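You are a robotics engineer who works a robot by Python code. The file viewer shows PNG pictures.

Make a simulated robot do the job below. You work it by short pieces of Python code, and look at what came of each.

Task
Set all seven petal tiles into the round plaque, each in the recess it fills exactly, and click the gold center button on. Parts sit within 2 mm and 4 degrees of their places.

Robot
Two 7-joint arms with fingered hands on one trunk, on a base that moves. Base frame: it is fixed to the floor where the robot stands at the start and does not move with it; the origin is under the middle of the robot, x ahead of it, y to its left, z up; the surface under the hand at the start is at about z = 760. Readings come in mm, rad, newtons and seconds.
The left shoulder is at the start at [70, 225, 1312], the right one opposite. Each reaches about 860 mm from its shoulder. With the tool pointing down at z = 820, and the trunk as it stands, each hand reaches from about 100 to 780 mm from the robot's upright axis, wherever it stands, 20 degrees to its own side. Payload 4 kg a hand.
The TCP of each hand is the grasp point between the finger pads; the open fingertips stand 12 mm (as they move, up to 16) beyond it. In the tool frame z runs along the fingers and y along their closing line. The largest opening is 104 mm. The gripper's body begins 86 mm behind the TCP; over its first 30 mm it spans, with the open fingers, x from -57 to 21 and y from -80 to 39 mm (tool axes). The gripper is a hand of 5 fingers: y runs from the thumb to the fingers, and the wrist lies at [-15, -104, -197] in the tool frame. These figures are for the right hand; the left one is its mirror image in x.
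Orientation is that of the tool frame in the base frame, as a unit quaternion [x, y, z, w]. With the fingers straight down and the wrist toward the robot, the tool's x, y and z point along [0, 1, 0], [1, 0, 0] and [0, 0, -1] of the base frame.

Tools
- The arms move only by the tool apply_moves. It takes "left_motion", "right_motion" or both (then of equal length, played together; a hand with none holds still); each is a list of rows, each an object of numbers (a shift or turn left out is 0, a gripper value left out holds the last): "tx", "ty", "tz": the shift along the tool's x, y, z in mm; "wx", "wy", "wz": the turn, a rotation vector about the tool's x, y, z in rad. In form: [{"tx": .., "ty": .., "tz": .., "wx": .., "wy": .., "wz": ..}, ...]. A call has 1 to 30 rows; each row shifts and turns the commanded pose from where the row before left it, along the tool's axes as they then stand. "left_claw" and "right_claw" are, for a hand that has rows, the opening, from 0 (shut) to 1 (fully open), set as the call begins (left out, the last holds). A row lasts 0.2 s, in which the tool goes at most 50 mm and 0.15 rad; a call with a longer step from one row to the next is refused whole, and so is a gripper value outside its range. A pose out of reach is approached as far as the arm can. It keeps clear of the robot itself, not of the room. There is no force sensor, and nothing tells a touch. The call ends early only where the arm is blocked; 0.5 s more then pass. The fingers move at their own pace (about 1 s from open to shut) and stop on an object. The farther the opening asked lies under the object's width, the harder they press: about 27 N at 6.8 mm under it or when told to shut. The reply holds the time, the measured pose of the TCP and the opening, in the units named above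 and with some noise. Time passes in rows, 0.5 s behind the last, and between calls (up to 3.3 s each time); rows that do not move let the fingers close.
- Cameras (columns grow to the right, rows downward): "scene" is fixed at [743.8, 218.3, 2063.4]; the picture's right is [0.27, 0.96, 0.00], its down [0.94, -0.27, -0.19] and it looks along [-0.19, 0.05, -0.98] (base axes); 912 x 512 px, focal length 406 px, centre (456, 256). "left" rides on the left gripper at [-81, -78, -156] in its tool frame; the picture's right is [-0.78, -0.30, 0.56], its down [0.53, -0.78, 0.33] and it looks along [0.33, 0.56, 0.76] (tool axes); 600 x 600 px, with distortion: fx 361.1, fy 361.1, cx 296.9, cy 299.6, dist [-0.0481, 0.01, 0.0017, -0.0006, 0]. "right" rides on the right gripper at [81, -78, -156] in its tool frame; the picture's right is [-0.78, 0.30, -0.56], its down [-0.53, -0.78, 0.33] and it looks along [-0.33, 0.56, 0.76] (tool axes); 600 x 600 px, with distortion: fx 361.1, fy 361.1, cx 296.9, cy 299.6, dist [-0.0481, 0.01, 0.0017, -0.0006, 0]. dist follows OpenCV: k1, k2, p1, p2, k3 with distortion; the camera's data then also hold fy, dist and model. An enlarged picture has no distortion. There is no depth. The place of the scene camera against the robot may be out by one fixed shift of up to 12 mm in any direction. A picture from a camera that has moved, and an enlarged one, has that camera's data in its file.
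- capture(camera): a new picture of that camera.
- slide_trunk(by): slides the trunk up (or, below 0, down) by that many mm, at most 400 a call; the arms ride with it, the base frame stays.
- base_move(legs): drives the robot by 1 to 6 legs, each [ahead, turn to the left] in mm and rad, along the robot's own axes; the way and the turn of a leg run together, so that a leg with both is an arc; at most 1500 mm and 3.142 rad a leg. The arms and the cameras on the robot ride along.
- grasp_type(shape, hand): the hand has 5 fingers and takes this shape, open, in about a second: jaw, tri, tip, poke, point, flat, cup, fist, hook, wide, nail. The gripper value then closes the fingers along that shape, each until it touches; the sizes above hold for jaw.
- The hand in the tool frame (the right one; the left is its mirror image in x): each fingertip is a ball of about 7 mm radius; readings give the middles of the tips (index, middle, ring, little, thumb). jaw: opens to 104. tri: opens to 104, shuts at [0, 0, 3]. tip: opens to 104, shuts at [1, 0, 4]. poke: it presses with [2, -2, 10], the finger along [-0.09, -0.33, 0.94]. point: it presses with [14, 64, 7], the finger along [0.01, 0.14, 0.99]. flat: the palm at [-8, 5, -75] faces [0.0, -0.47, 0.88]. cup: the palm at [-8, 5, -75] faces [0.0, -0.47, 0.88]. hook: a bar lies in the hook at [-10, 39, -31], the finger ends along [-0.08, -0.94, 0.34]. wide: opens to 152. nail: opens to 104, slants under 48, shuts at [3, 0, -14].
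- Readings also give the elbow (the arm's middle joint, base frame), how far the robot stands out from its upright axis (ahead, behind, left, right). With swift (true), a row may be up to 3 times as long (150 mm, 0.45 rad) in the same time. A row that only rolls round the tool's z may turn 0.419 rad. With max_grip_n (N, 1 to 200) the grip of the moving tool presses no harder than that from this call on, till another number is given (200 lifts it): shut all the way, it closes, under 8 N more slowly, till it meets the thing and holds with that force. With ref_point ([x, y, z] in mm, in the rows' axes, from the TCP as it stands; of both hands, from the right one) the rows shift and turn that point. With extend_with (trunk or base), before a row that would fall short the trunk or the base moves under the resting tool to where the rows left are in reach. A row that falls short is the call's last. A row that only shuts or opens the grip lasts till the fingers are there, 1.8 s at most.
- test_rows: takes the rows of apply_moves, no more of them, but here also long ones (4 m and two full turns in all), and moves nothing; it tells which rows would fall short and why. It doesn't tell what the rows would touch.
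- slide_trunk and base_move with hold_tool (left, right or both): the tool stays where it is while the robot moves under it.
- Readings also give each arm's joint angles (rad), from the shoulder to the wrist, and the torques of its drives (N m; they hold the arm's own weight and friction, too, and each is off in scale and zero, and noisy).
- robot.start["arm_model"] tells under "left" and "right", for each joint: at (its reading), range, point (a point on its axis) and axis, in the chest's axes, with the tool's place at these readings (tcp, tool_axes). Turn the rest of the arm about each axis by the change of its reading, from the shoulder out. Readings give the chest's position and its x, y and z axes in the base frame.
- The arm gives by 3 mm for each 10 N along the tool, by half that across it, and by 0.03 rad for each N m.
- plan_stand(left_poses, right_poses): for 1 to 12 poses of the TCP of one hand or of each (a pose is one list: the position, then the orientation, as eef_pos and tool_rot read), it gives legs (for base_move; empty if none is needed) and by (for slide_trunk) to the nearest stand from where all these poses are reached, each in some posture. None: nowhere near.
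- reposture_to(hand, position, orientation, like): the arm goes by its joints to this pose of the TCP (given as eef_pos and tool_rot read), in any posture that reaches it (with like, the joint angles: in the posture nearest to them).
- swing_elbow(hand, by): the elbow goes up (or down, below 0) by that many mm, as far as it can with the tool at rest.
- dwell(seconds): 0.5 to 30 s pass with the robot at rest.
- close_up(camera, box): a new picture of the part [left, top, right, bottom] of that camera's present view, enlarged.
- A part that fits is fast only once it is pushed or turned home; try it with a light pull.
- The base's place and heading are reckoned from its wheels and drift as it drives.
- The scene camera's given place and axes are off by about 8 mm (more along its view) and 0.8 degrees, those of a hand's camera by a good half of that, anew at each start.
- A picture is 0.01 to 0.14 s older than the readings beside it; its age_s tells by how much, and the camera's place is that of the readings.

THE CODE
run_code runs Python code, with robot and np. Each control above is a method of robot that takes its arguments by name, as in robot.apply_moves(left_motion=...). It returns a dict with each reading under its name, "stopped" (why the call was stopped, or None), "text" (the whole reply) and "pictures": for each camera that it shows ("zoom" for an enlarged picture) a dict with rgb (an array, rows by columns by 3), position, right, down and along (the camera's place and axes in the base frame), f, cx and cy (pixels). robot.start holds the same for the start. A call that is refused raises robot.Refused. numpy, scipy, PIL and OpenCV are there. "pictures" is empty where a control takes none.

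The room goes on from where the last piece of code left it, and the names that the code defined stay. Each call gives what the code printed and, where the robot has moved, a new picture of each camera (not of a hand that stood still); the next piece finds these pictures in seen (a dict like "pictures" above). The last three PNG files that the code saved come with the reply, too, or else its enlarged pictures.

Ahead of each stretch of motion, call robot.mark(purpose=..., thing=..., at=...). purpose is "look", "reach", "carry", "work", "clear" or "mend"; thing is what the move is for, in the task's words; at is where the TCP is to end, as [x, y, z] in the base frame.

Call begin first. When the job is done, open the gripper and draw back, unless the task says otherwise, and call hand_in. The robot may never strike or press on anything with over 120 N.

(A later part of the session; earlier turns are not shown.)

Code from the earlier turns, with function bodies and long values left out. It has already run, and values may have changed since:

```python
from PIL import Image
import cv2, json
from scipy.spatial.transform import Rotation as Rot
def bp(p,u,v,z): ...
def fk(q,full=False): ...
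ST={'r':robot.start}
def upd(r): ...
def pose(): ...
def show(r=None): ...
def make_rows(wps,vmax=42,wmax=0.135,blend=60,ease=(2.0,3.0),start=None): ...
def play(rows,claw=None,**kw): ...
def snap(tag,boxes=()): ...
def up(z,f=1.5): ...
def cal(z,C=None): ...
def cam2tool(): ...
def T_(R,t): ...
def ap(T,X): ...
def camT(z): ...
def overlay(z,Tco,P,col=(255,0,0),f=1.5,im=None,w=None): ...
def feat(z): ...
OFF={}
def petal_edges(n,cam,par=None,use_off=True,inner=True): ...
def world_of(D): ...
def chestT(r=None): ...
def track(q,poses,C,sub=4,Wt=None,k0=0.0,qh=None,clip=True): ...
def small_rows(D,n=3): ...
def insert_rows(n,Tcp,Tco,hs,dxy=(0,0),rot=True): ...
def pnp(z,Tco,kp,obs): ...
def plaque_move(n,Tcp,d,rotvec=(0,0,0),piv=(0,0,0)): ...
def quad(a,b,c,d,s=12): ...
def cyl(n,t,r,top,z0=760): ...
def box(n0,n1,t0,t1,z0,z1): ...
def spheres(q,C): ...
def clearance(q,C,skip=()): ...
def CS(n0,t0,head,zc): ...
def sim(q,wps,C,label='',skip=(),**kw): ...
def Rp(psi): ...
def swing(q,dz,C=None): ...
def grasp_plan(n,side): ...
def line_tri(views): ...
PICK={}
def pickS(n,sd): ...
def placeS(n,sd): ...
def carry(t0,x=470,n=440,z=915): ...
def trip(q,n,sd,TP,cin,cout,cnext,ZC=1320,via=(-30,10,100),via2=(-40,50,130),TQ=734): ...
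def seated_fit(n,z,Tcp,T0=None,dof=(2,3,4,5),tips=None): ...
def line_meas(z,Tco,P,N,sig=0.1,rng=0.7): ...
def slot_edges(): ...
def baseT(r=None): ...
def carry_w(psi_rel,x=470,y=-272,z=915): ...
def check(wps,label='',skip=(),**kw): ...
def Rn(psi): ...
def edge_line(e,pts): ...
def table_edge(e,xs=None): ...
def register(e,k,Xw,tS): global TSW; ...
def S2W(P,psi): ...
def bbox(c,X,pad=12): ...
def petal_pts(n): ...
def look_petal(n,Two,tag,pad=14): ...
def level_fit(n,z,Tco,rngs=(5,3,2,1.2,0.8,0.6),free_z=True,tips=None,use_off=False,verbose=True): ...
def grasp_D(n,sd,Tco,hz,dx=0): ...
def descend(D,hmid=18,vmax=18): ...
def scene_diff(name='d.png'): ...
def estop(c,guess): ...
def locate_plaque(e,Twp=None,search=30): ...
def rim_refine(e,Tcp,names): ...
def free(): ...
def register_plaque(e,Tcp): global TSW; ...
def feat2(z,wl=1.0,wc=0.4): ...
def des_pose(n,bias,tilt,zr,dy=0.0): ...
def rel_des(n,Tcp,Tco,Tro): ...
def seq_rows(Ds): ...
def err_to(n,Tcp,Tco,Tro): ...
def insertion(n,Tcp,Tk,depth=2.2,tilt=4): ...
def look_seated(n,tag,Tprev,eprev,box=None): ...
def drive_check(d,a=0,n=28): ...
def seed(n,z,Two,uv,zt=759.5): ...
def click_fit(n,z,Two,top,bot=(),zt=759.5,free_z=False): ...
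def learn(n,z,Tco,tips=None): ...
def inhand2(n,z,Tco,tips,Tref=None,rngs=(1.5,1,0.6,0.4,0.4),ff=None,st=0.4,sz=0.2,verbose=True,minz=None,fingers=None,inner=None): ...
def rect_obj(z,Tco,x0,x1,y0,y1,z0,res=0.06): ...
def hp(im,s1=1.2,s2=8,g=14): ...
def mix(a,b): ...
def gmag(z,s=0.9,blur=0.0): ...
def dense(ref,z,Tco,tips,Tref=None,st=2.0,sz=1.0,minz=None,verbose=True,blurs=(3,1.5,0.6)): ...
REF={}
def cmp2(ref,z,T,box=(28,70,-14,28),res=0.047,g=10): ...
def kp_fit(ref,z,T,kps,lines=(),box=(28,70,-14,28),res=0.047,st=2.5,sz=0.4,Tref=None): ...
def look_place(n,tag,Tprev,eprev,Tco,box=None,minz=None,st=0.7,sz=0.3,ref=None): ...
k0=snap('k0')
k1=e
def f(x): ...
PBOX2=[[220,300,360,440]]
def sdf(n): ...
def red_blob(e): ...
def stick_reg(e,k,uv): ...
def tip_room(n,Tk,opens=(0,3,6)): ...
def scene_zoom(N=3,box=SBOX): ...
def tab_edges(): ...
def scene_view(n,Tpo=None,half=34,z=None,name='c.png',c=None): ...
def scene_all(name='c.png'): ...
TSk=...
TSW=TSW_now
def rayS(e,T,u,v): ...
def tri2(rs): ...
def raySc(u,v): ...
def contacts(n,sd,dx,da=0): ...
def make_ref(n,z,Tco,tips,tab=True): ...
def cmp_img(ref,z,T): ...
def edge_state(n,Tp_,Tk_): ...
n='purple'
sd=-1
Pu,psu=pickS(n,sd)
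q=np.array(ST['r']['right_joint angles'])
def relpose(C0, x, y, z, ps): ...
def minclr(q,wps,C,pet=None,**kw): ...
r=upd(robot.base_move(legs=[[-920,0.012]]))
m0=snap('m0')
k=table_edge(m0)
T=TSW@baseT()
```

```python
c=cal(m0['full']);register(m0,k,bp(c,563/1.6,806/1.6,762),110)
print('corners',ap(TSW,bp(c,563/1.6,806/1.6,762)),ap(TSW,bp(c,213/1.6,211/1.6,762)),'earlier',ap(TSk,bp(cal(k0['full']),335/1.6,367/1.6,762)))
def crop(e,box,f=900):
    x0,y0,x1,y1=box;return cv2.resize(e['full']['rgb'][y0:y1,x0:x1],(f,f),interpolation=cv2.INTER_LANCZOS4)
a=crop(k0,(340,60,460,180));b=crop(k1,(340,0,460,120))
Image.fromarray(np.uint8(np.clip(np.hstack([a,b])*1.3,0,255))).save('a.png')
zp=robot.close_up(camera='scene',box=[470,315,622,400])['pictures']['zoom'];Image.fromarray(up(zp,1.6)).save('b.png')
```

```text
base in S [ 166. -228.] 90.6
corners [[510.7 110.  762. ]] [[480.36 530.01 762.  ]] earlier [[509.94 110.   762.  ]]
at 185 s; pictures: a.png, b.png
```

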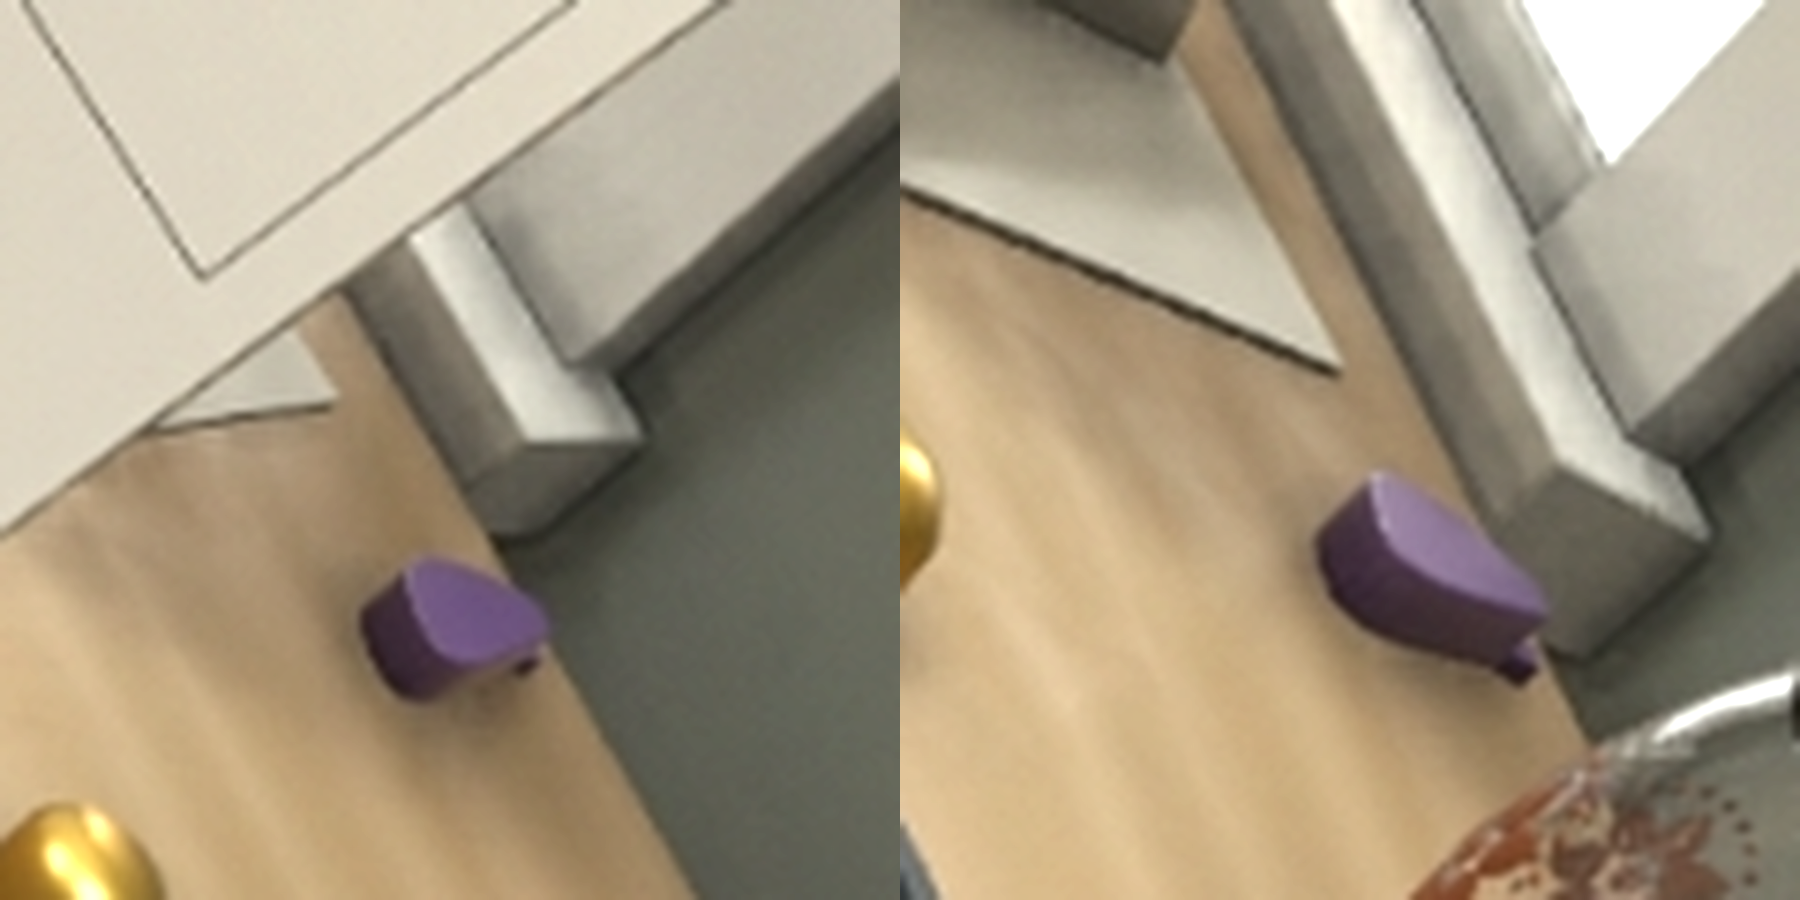

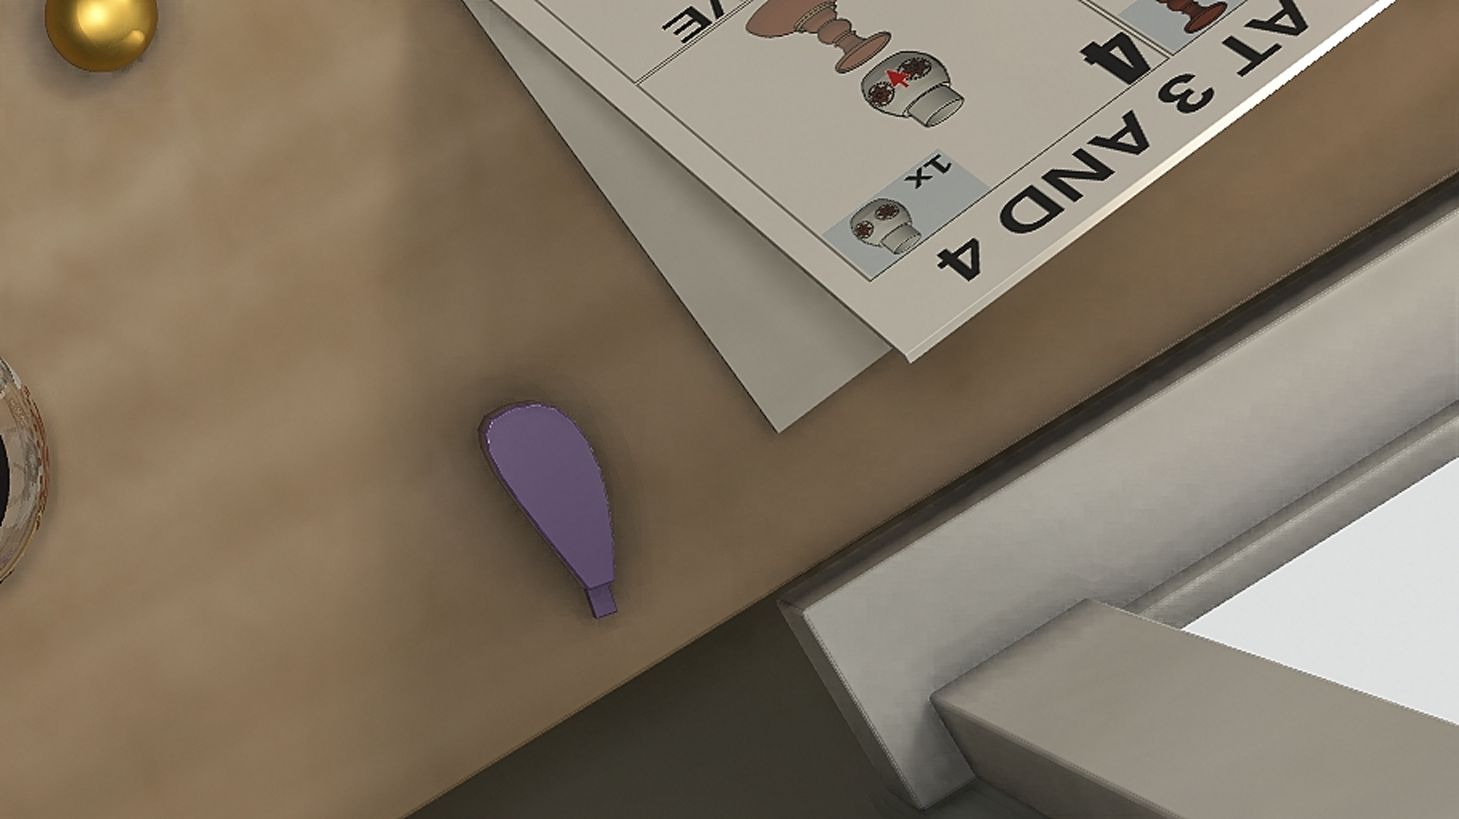

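```python
q=np.array(ST['r']['right_joint angles']);C1=TSW@chestT()
def lowC(C,dz): return T_(np.eye(3),[0,0,-dz])@C
for dz in (190,220,250):
  for p1,p2 in ((5,15),):
    w1=[(np.array([510,35,890.]),Rp(p1)),(np.array([700,-35,950.]),Rp(p2)),(np.array([870,30,815.+dz]),Rp(55)),(Pu+[-8,-35,52+dz],Rp(psu))]
    q1=sim(q,w1,C1,f'{dz} a',blend=[70,80,60])
    print('      trunk down',[clearance(q1,lowC(C1,d))[:3] for d in (dz,)])
    q2=sim(q1,[(Pu+[0,0,20],Rp(psu)),(Pu,Rp(psu))],lowC(C1,dz),'   b',blend=[10],skip=('sill','wall'))
    rows,ps=make_rows([S2W(p_,np.degrees(np.arctan2(R_[1,1],R_[0,1]))) for p_,R_ in w1],blend=[70,80,60]);print(len(rows),robot.test_rows(right_motion=rows)['text'][:300])
```

```text
190 a          rows 24 q [-0.24  1.45  0.06  0.71  2.23 -1.04 -1.17] err 0.0 marg j1 0.05 elbow [ 719. -137. 1274.] [(38, 'wall', 'fore'), (44, 'board1', 'tips'), (48, 'board2', 'hand')]
      trunk down [[(38, 'wall', 'fore'), (61, 'sill', 'hand'), (62, 'vase', 'cam')]]
   b           rows  4 q [ 0.81  1.09  0.68  0.17  0.67 -1.25 -1.42] err 1.5 marg j4 0.13 elbow [ 688.  -35. 1039.] [(41, 'vase', 'cam'), (81, 'board2', 'hand'), (99, 'board1', 'upper')]
24 every row is in reach
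right fingertips at the last pose, as now bent (base frame): [[853.0, 418.0, 1012.0], [869.0, 424.0, 1012.0], [896.0, 397.0, 1072.0], [907.0, 400.0, 1078.0], [881.0, 369.0, 1013.0]]
220 a          rows 24 q [-0.67  1.49  0.49  0.75  2.25 -1.05 -1.13] err 0.0 marg j1 0.05 elbow [ 721. -143. 1293.] [(38, 'wall', 'fore'), (44, 'board1', 'tips'), (58, 'board2', 'hand')]
      trunk down [[(38, 'wall', 'fore'), (61, 'sill', 'hand'), (62, 'vase', 'cam')]]
   b           rows  4 q [-0.72  1.57  0.19  0.84  2.59 -0.76 -1.22] err 19.5 marg j5 0.27 elbow [ 721. -129. 1087.] [(30, 'vase', 'cam'), (75, 'board2', 'hand'), (148, 'glue', 'upper')]
24 every row is in reach
right fingertips at the last pose, as now bent (base frame): [[853.0, 417.0, 1042.0], [869.0, 423.0, 1042.0], [896.0, 397.0, 1102.0], [907.0, 400.0, 1108.0], [881.0, 369.0, 1043.0]]
250 a          rows 24 q [-0.82  1.48  0.78  0.78  2.11 -1.13 -1.05] err 0.0 marg j1 0.05 elbow [ 721. -149. 1295.] [(38, 'wall', 'fore'), (44, 'board1', 'tips'), (67, 'board2', 'tips')]
      trunk down [[(38, 'wall', 'fore'), (61, 'sill', 'hand'), (62, 'vase', 'cam')]]
   b           rows  4 q [-0.94  1.61  0.45  0.77  2.55 -0.86 -1.19] err 12.2 marg j1 0.21 elbow [ 720. -119. 1064.] [(35, 'vase', 'cam'), (78, 'board2', 'hand'), (116, 'glue', 'upper')]
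24 every row is in reach
right fingertips at the last pose, as now bent (base frame): [[853.0, 417.0, 1072.0], [869.0, 423.0, 1072.0], [896.0, 397.0, 1132.0], [907.0, 400.0, 1138.0], [881.0, 369.0, 1073.0]]
at 185 s; pictures: scene
```

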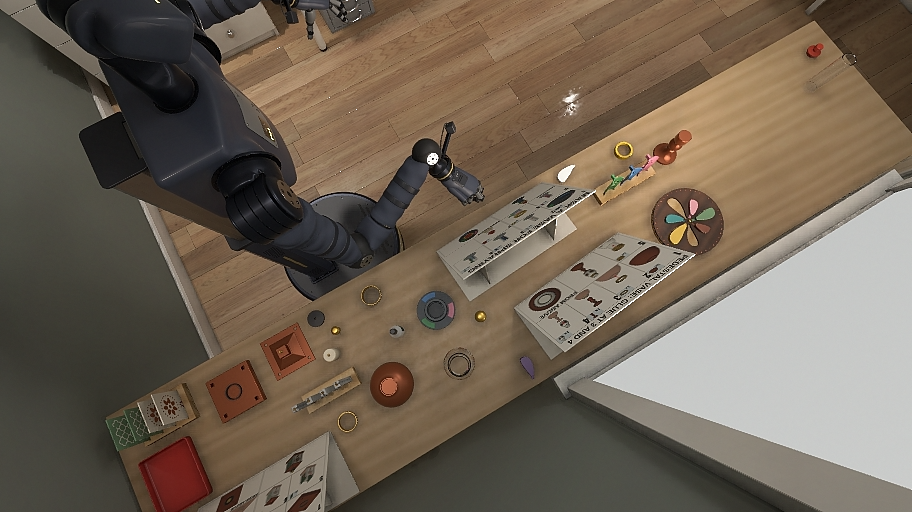

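```python
def SW(w): return [S2W(p_,np.degrees(np.arctan2(R_[1,1],R_[0,1]))) for p_,R_ in w]
for dz in (170,200,230):
    w1=[(np.array([510,35,890.]),Rp(5)),(np.array([700,-35,950.]),Rp(15)),(np.array([870,30,815.+dz]),Rp(55)),(Pu+[-8,-35,52+dz],Rp(psu)),(Pu+[0,0,20+dz],Rp(psu)),(Pu+[8,8,dz],Rp(psu))]
    rows,ps=make_rows(SW(w1),blend=[70,80,60,5,5]);t_=robot.test_rows(right_motion=rows);print(dz,len(rows),t_['text'][:400])
print(t_.keys())
```

```text
170 25 right hand would fall short: row 24, 25 (row 24: the arm is stretched; short by 15.0 mm and 0.0 rad; the last pose is in reach with the trunk moved by -100.0 mm; with extend_with the robot looks for a place from which the rows are in reach)
right fingertips at the last pose, as now bent (base frame): [[856.0, 464.0, 940.0], [872.0, 470.0, 940.0], [899.0, 444.0, 1000.0], [910.0, 447.0, 1006.0], [88
200 25 right hand would fall short: row 24, 25 (row 24: the arm is stretched; short by 4.0 mm and 0.0 rad; the last pose is in reach with the trunk moved by -50.0 mm; with extend_with the robot looks for a place from which the rows are in reach)
right fingertips at the last pose, as now bent (base frame): [[856.0, 464.0, 970.0], [872.0, 470.0, 970.0], [899.0, 443.0, 1030.0], [909.0, 446.0, 1036.0], [883.
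230 26 every row is in reach
right fingertips at the last pose, as now bent (base frame): [[856.0, 463.0, 1001.0], [872.0, 469.0, 1001.0], [899.0, 443.0, 1061.0], [909.0, 446.0, 1067.0], [883.0, 415.0, 1001.0]]
dict_keys(['stopped', 'text', 'every row is in reach', 'right fingertips at the last pose, as now bent (base frame)', 'pictures'])
at 185 s; pictures: scene
```

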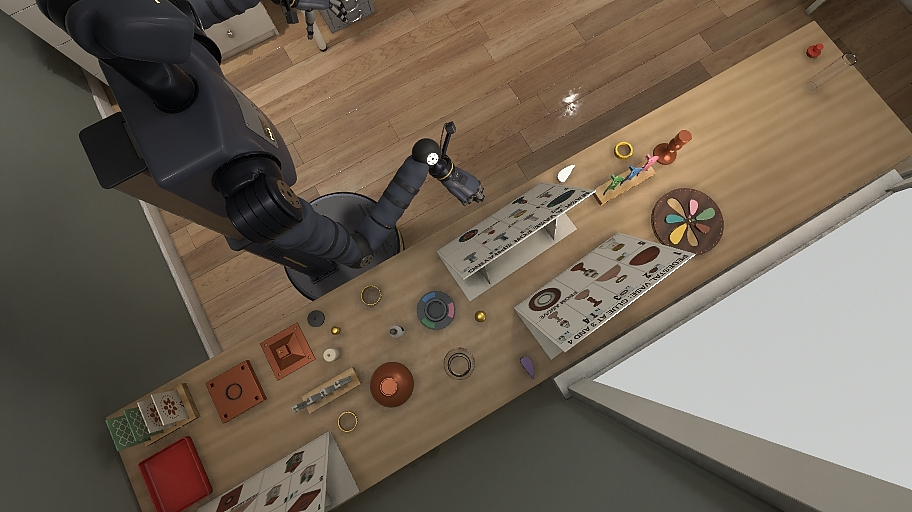

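```python
dz=250
w1=[(np.array([510,30,890.]),Rp(5)),(np.array([700,-40,955.]),Rp(15)),(np.array([870,30,810.+dz]),Rp(55)),(Pu+[-8,-35,52+dz],Rp(psu))]
rows,ps=make_rows(SW(w1),blend=[70,80,60]);play(rows)
q=np.array(ST['r']['right_joint angles']);C1=TSW@chestT()
print('elbow S',ap(TSW,ST['r']['right_elbow']),'tcp',ap(TSW,pose()[0]))
print([clearance(q,lowC(C1,d))[:4] for d in (0,80,160,250)])
m1=snap('m1')
Image.fromarray(up(m1['full'],1.6)).save('a.png')
```

```text
t 190.5 stopped None | pos [ 868.3  395.7 1076.3] nt [ 938.31  173.47 1076.3 ] psi_nt 96.8 zaxis [ -0.38   0.95 -99.99]
  grip 38.7 tips [[7.7, 27.2, 3.8], [-9.5, 27.2, 4.5], [-25.2, -7.2, -55.6], [-35.3, -8.0, -61.9], [0.2, -28.1, 2.0]]
  q [-0.368, 1.375, 0.616, 0.817, 1.806, -1.225, -0.988] tq [4.05, 18.5, 4.97, 2.37, 0.43, 0.34, 0.13] elbow nt [ 733.65 -133.37 1264.5 ] base [240.4, -191.7, 1.885] chest z 1318.3
elbow S [[ 718.33 -149.35 1264.5 ]] tcp [[ 940.72  144.91 1076.3 ]]
[[(40, 'wall', 'fore'), (69, 'board2', 'tips'), (196, 'vase', 'tips'), (217, 'sill', 'tips')], [(40, 'wall', 'fore'), (49, 'board2', 'hand'), (137, 'vase', 'tips'), (146, 'sill', 'tips')], [(40, 'wall', 'fore'), (58, 'board2', 'hand'), (90, 'sill', 'tips'), (96, 'vase', 'hand')], [(40, 'wall', 'fore'), (61, 'vase', 'cam'), (64, 'sill', 'hand'), (82, 'glue', 'upper')]]
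at 190 s; pictures: scene, right, a.png
```

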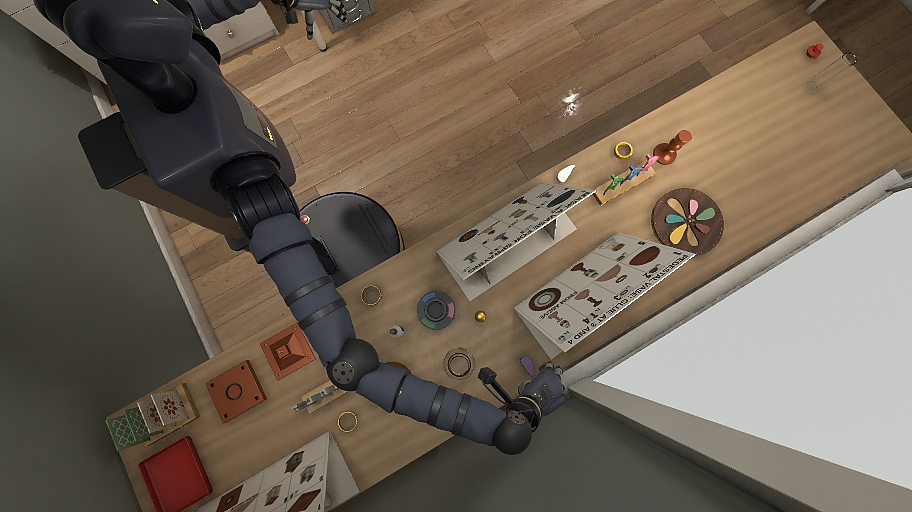

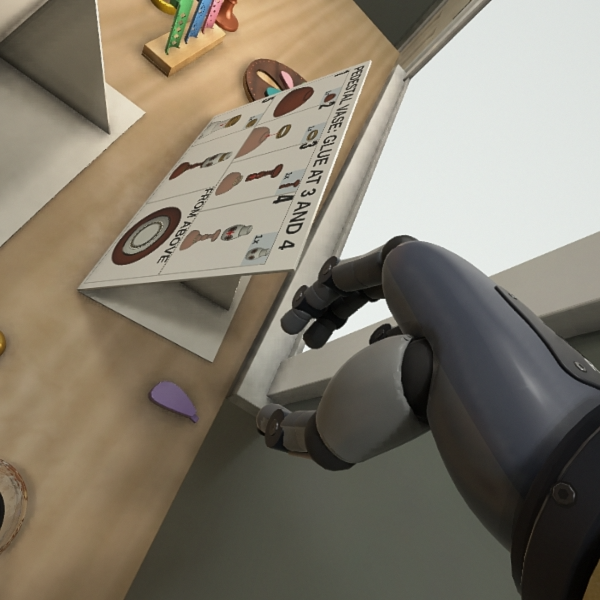

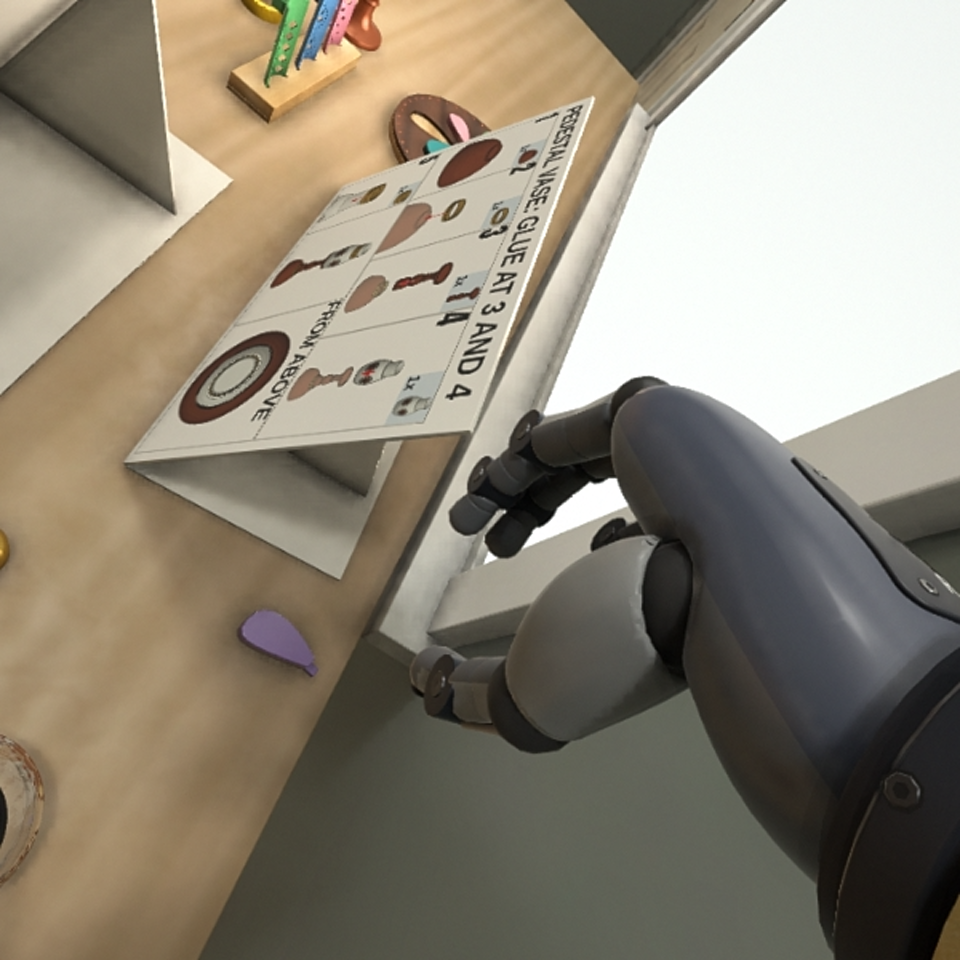

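```python
c=cal(m1['full']);zg=robot.close_up(camera='right',box=[123,352,223,452])['pictures']['zoom']
Two=np.linalg.inv(TSW)@PICK[n];Two[2,3]=759.5
Tco=np.linalg.inv(camT(c))@Two
Tco=level_fit(n,zg,Tco,rngs=(12,9,6,4,3,2.6,2.6,1.5,1,0.8),free_z=False)
Pp,N_,kind,idx=petal_edges(n,np.linalg.inv(Tco)[:3,3],use_off=False)
Image.fromarray(np.hstack([overlay(zg,Tco,Pp),up(zg)])).save('a.png')
Two=camT(c)@Tco;TS_=TSW@Two;print(TS_[:3,3],PICK[n][:3,3],np.degrees(np.arctan2(TS_[1,0],TS_[0,0])),np.degrees(np.arctan2(PICK[n][1,0],PICK[n][0,0])))
print('board2 top corner',[ap(TSW,bp(c,470/1.6,432/1.6,zz))[0] for zz in (1000,1020,1042)],'foot',ap(TSW,bp(c,341/1.6,578/1.6,762)),'front',ap(TSW,bp(c,124/1.6,462/1.6,762)))
print('tri',tri2([rayS(m1,TSW,470/1.6,432/1.6),raySc(470+910/1.6/6,315+360/1.6/6)]))
```

```text
purple world [872.03 439.63 759.5 ] yaw -176.86 med 0.186 p90 0.62 n 151
[1005.88  173.4   759.5 ] [1012.66  172.28  760.  ] 165.73994432796374 168.71315091046483
board2 top corner [array([ 942.06,  268.98, 1000.  ]), array([ 935.35,  251.26, 1020.  ]), array([ 927.96,  231.76, 1042.  ])] foot [[975.4  254.18 762.  ]] front [[783.16 236.7  762.  ]]
tri (array([ 939.,  248., 1022.]), [np.float64(4.6), np.float64(4.6)])
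at 190 s; pictures: a.png
```

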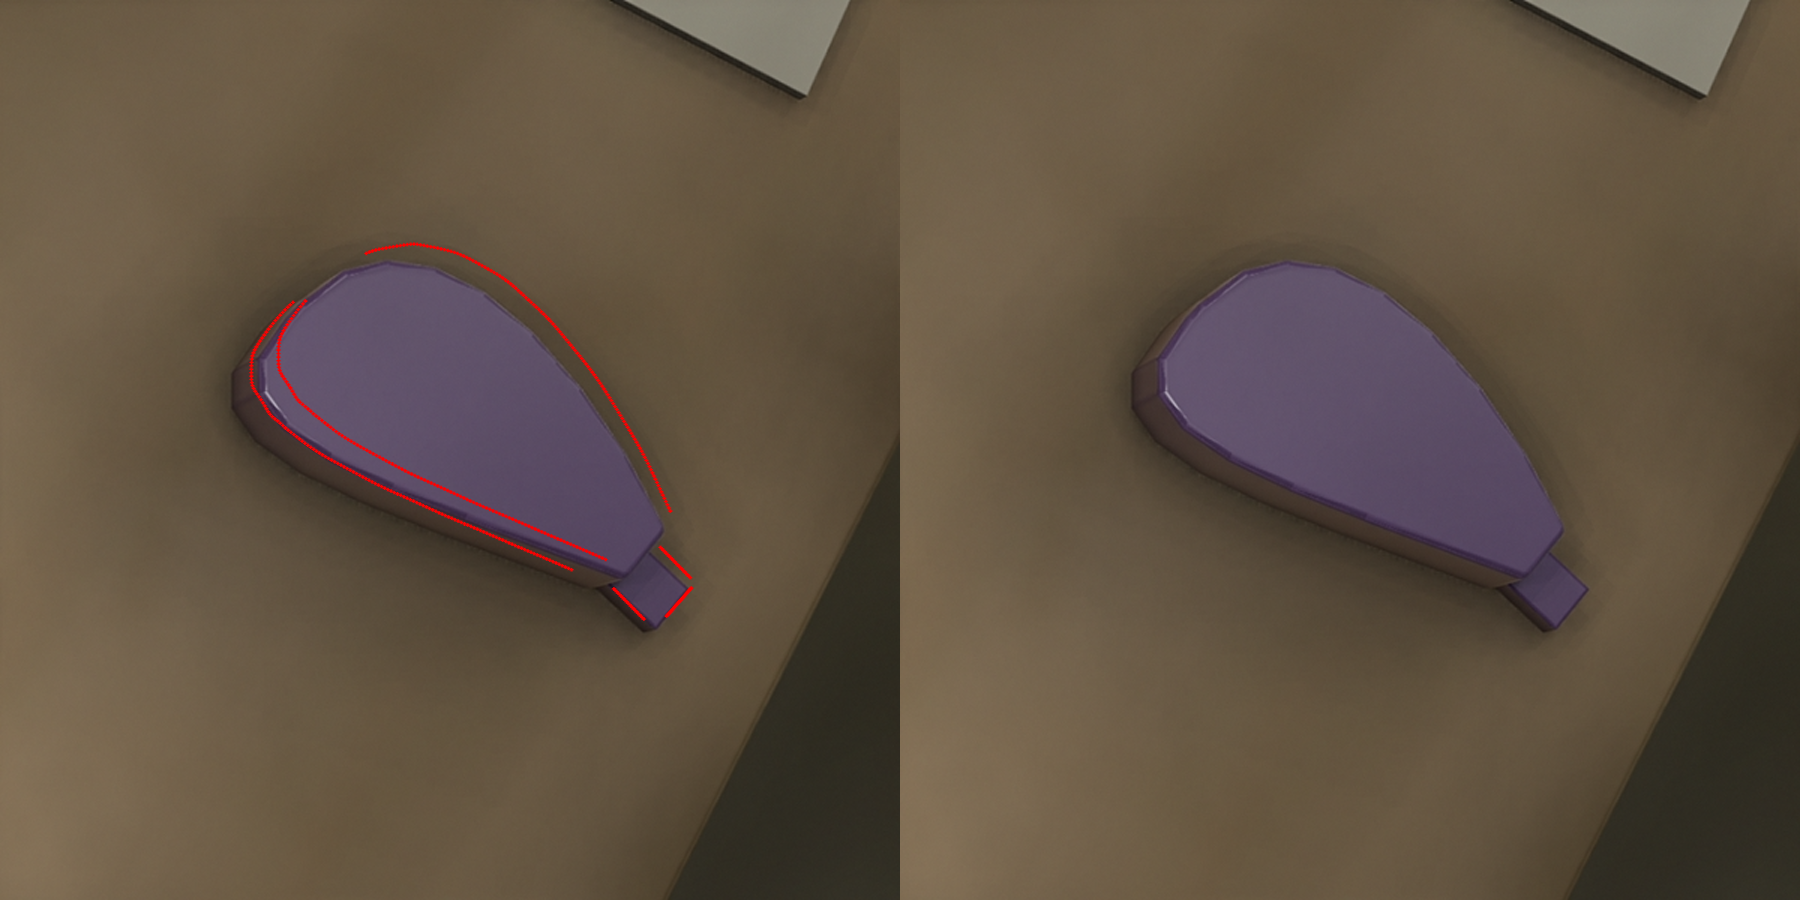

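```python
Ts=click_fit(n,zg,Two,[(345,270),(387,261),(436,268),(487,295),(535,337),(580,390),(625,460),(660,522),(258,360),(260,394),(283,424),(330,458)],[(232,372),(231,406),(254,440),(305,475),(585,586)])
Tco=level_fit(n,zg,Ts,rngs=(1,0.8,0.6),free_z=False);Tm1=Tco
Two=camT(c)@Tco;TS_=TSW@Two;PICK[n]=TS_.copy();Pu,psu=pickS(n,sd);print(Pu,psu)
r=upd(robot.slide_trunk(by=-245));show(r)
e,Tco=look_petal(n,Two,'m2',14);z=e['z'][0];tips=ST['r']['right_fingertips'];m2=e
Tco=level_fit(n,z,Tco,rngs=(2.6,2.6,1.5,1,0.6),tips=tips);Tm2=Tco
Pp,N_,kind,idx=petal_edges(n,np.linalg.inv(Tco)[:3,3],use_off=False)
Image.fromarray(np.hstack([overlay(z,Tco,Pp),up(z)])).save('a.png')
```

```text
click fit 1.12 [-0.23  2.21  0.  ] res [0.55 0.39 0.34 0.17 0.17 0.18 0.1  0.51 0.52 0.32 0.03 0.14 0.51 0.38 0.23 0.02 2.07 0.  ]
purple world [872.13 436.78 759.5 ] yaw -174.55 med 0.081 p90 0.2 n 333
[944.06 181.52 773.  ] 93.04901217784581
t 194.1 stopped None | pos [868.7 393.9 831.8] nt [938.26 171.63 831.8 ] psi_nt 96.8 zaxis [ -0.38   0.95 -99.99]
  grip 38.7 tips [[7.7, 27.2, 3.8], [-9.5, 27.2, 4.5], [-25.2, -7.2, -55.6], [-35.3, -8.0, -61.9], [0.2, -28.1, 2.0]]
  q [-0.398, 1.384, 0.623, 0.813, 1.831, -1.215, -0.991] tq [3.91, 18.41, 5.19, 2.17, 0.47, 0.26, 0.07] elbow nt [ 733.7  -138.54 1019.7 ] base [240.4, -191.6, 1.885] chest z 1073.1
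purple world [872.47 435.74 760.99] yaw -174.48 med 0.039 p90 0.1 n 331
at 194 s; pictures: scene, right, left, a.png
```

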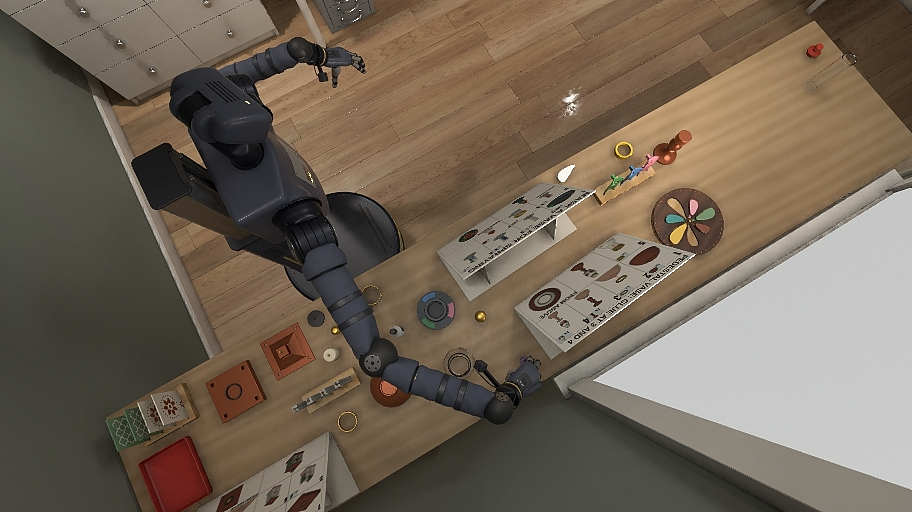

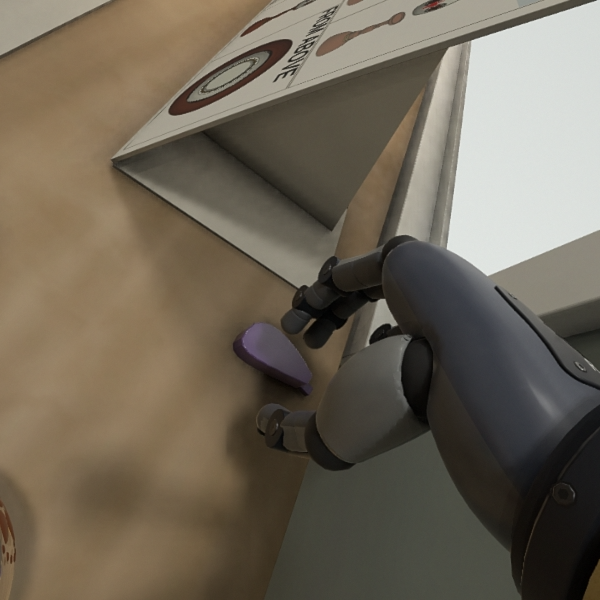

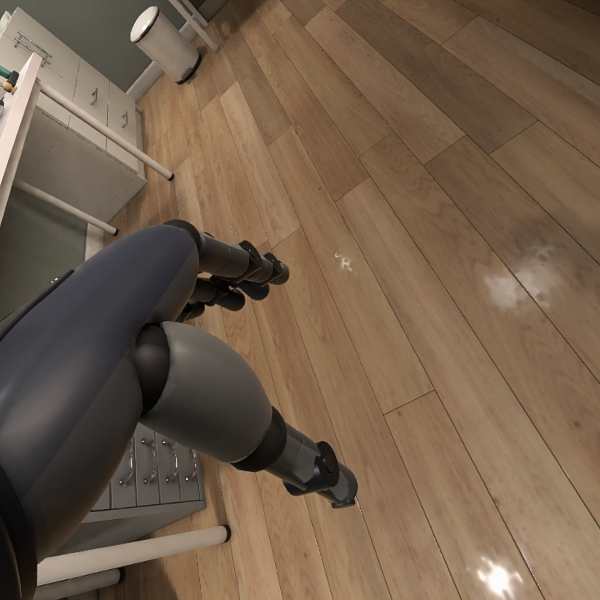

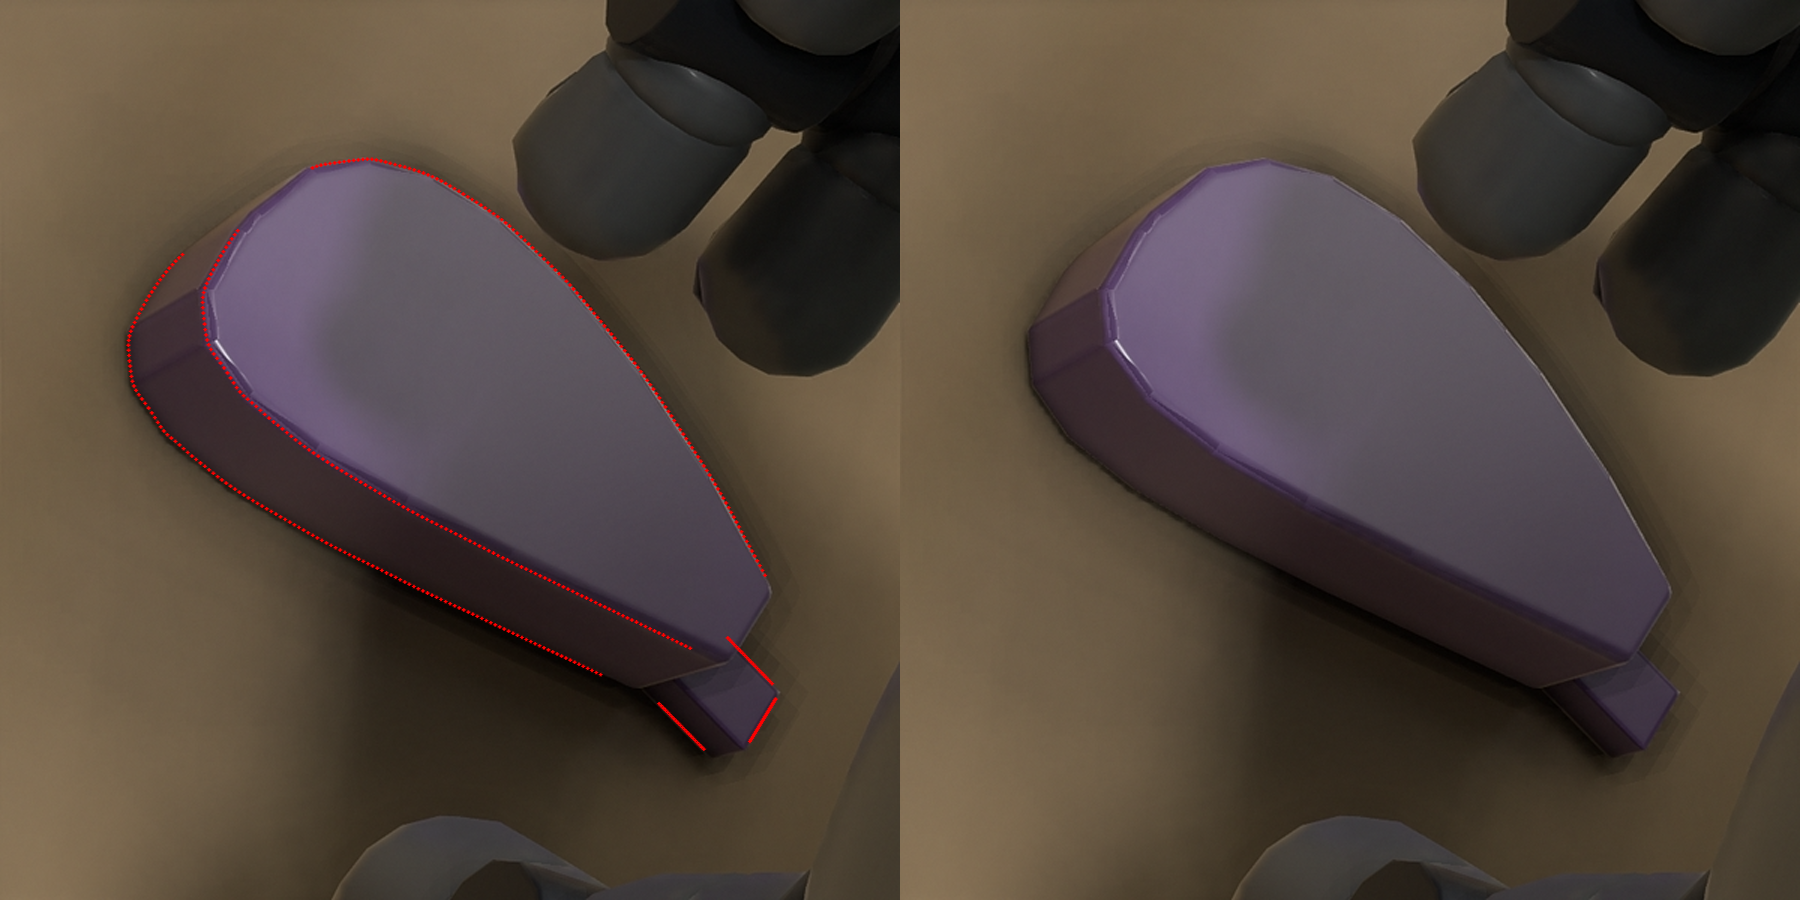

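```python
learn(n,z,Tm2,tips);OFFm2=dict(OFF[n])
D=grasp_D(n,sd,Tm2,15.0,-2);print(D[:3,3],np.degrees(Rot.from_matrix(D[:3,:3]).as_rotvec()))
pg,Rg=world_of(D);wps=[(pg+[0,0,26],Rg),(pg,Rg)]
check(wps,'down',blend=12,vmax=18)
rows,ps=make_rows(wps,vmax=18,blend=12,ease=(1.2,2.2));t_=robot.test_rows(right_motion=rows);print(t_['text'][:200])
if 'every row is in reach' in t_['text']:
    Two=camT(cal(m2['full']))@Tm2
    play(rows)
    m3=snap('m3',PBOX2);z=m3['z'][0];tips=ST['r']['right_fingertips']
    Tco=np.linalg.inv(camT(cal(m3['full'])))@Two
    Tco=level_fit(n,z,Tco,rngs=(2.6,2,1.2,0.8,0.6),tips=tips,use_off=True);Tm3=Tco
    Pp,N_,kind,idx=petal_edges(n,np.linalg.inv(Tco)[:3,3])
    Dn=grasp_D(n,sd,Tco,15.0,-2);print('left',Dn[:3,3],np.degrees(Rot.from_matrix(Dn[:3,:3]).as_rotvec()))
    Image.fromarray(np.hstack([overlay(z,Tco,Pp),up(z)])).save('a.png')
    print(clearance(np.array(ST['r']['right_joint angles']),TSW@chestT())[:5])
```

```text
offs {0: np.float64(-0.04), 1: np.float64(-0.03), 3: np.float64(0.16)} rms 0.07
[-6.26 34.26 56.7 ] [0.52 0.24 0.42]
down           rows  7 q [ 0.39  1.33 -0.21  0.57  1.88 -1.15 -1.11] err 0.0 marg j4 0.54 elbow [ 712. -101. 1005.] [(26, 'sill', 'hand'), (36, 'wall', 'fore'), (39, 'vase', 'fore')]
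every row is in reach
right fingertips at the last pose, as now bent (base frame): [[846.0, 452.0, 770.0], [862.0, 458.0, 770.0], [889.0, 432.0, 830.0], [899.0, 435.0, 836.0], [873.0, 403.0, 771.0]]
t 196.5 stopped None | pos [864.3 428.2 774.4] nt [942.31 205.97 774.4 ] psi_nt 96.7 zaxis [   0.23   -0.16 -100.  ]
  grip 38.7 tips [[7.7, 27.2, 3.8], [-9.5, 27.2, 4.5], [-25.2, -7.2, -55.6], [-35.3, -8.0, -61.9], [0.2, -28.1, 2.0]]
  q [0.393, 1.306, -0.127, 0.557, 1.777, -1.175, -1.117] tq [6.88, 17.73, 3.33, 2.26, 0.5, 0.14, 0.01] elbow nt [ 720.01  -82.35 1000.9 ] base [240.4, -191.6, 1.885] chest z 1073.8
purple world [872.33 435.91 760.1 ] yaw -174.66 med 0.023 p90 0.09 n 180
left [-0.32  1.46 -1.28] [-0.25  0.26  0.52]
[(27, 'sill', 'hand'), (36, 'wall', 'fore'), (38, 'vase', 'fore'), (67, 'glue', 'upper'), (85, 'board2', 'hand')]
at 196 s; pictures: scene, right, a.png
```

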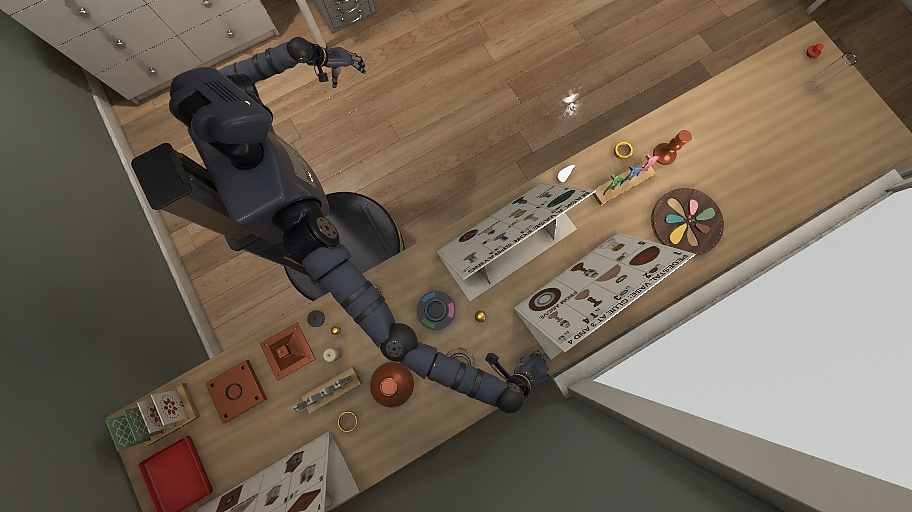

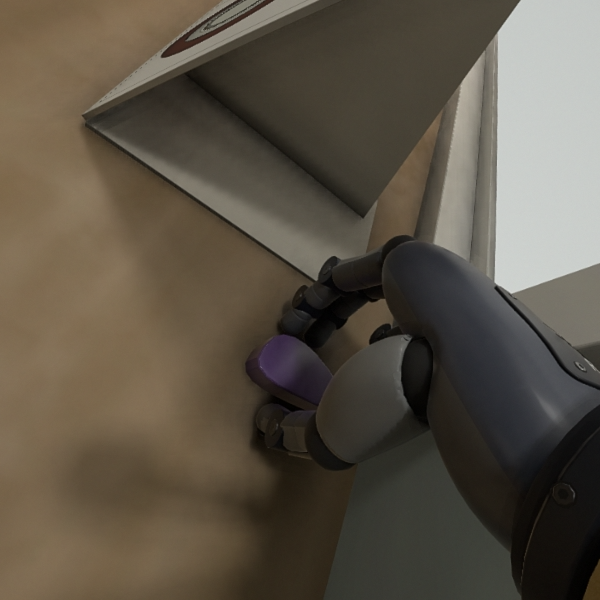

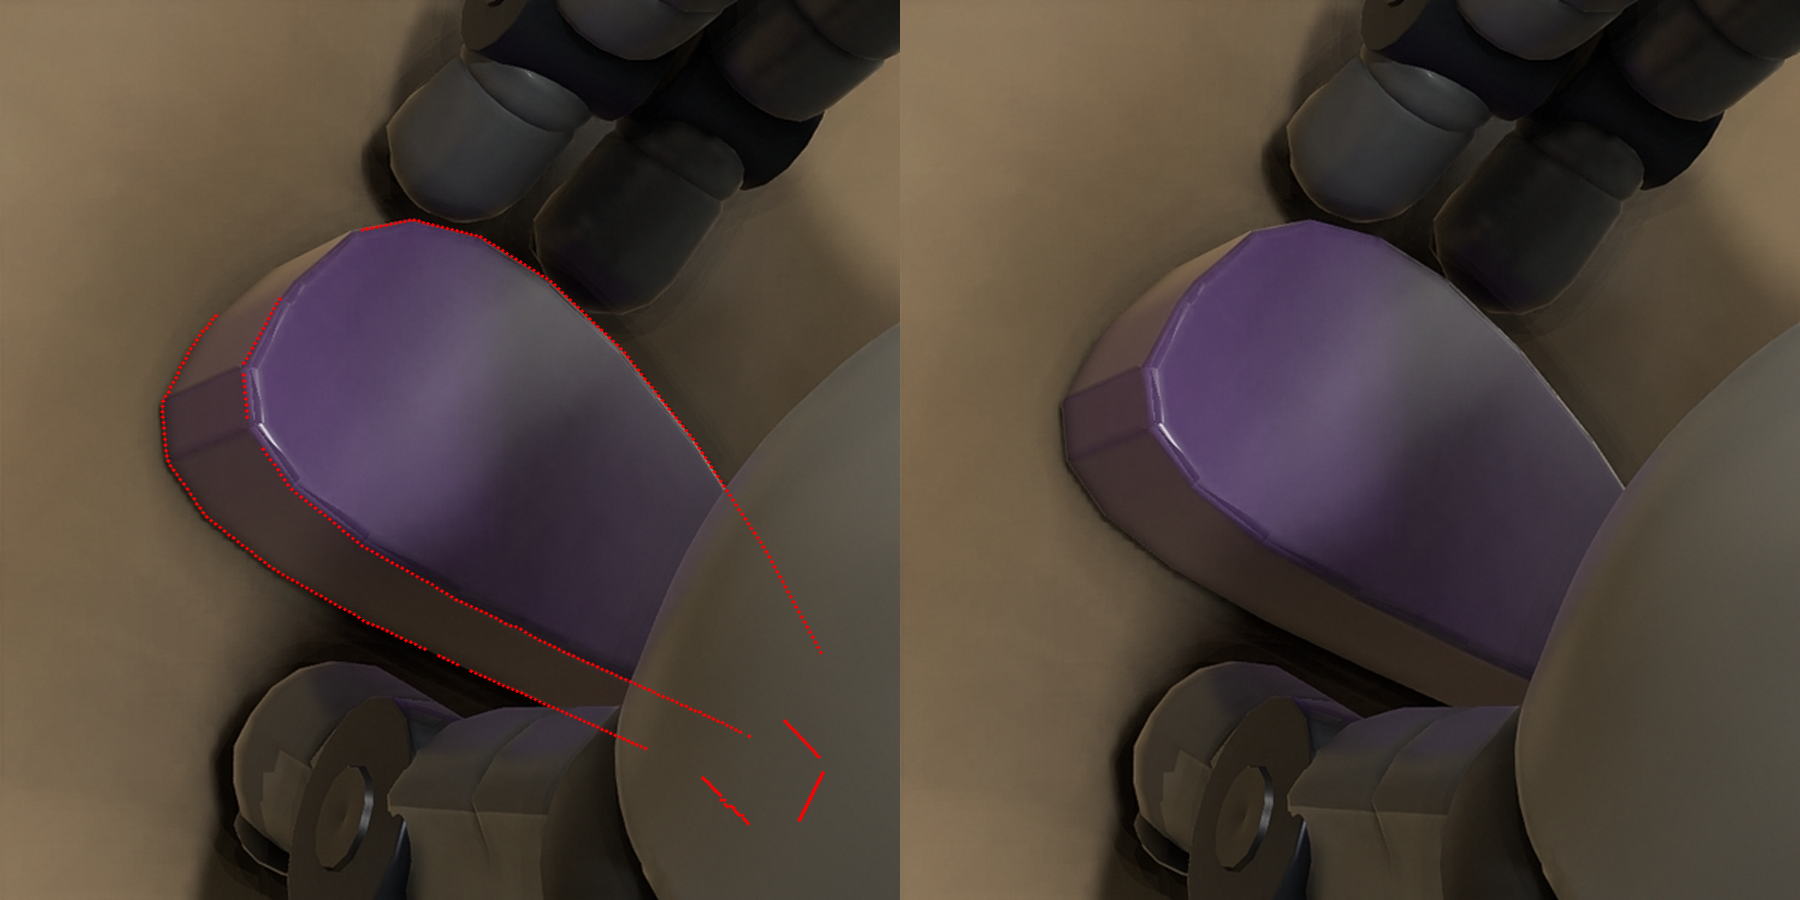

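```python
REF[n]=make_ref(n,z,Tm3,tips,tab=False)
Two=camT(cal(m3['full']))@Tm3
play([dict(tx=-0.3,ty=1.2,tz=-1.6)])
m4=snap('m4',PBOX2);Tco=np.linalg.inv(camT(cal(m4['full'])))@Two
Tm4=level_fit(n,m4['z'][0],Tco,rngs=(2.6,2,1.2,0.8,0.6),tips=tips,use_off=True)
Dn=grasp_D(n,sd,Tm4,15.0,-2);print('left',Dn[:3,3])
REF[n]=make_ref(n,m4['z'][0],Tm4,tips,tab=False)
play([dict()],claw=0,max_grip_n=5)
m5=snap('m5',PBOX2);z=m5['z'][0];tips=ST['r']['right_fingertips']
W=T_(*cam2tool())@Tm4;print('before',ap(W,[50,0,0])[0],ap(W,[11,0,0])[0],W[:3,2]*100,np.degrees(np.arctan2(W[1,0],W[0,0])))
T,_=inhand2(n,z,Tm4,tips,Tref=Tm4,rngs=(2.5,1.5,1,0.6,0.4,0.4),st=1,sz=0.15,fingers=False,ff=feat)
Tm5=dense(REF[n],z,T,tips,Tref=Tm4,st=2,sz=0.3)
Image.fromarray(cmp_img(REF[n],z,Tm5)).save('a.png')
```

```text
t 197.1 stopped None | pos [864.  430.6 774.8] nt [942.6  208.38 774.8 ] psi_nt 96.7 zaxis [   0.23   -0.16 -100.  ]
  grip 38.7 tips [[7.7, 27.2, 3.8], [-9.5, 27.2, 4.5], [-25.2, -7.2, -55.6], [-35.3, -8.0, -61.9], [0.2, -28.1, 2.0]]
  q [0.424, 1.3, -0.14, 0.545, 1.761, -1.182, -1.119] tq [6.26, 18.14, 3.27, 2.81, 0.54, 0.19, 0.03] elbow nt [ 718.79  -78.54 1001.1 ] base [240.4, -191.6, 1.885] chest z 1073.8
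purple world [871.87 436.13 761.31] yaw -174.6 med 0.02 p90 0.08 n 199
left [ 0.38  0.   -0.07]
t 198.2 stopped None | pos [863.9 430.6 774.6] nt [942.5 208.4 774.6] psi_nt 96.7 zaxis [   0.23   -0.16 -100.  ]
  grip 25.2 tips [[8.5, 20.1, 3.5], [-8.8, 19.3, 3.8], [-25.1, -6.9, -58.1], [-35.5, -7.7, -64.3], [0.4, -19.9, 3.7]]
  q [0.422, 1.3, -0.14, 0.545, 1.761, -1.182, -1.119] tq [6.59, 18.17, 3.28, 2.32, 0.65, 0.19, 0.08] elbow nt [ 718.79  -78.54 1001.1 ] base [240.4, -191.6, 1.885] chest z 1073.8
before [-10.22   0.76  14.97] [-47.8   -9.68  15.17] [  -0.41   -0.5  -100.  ] 15.516793818865006
in tool [-10.76   1.29  14.97] tab [-48.38  -8.98  15.12] up [ -0.72   1.25 -99.99] yaw 15.27 med 0.031 p90 0.079 n 151
dense: in tool [-10.79   1.27  15.03] tab [-48.39  -9.07  15.21] up [ -0.87   1.35 -99.99] yaw 15.37 ncc 0.943 9481
at 198 s; pictures: scene, right, a.png
```

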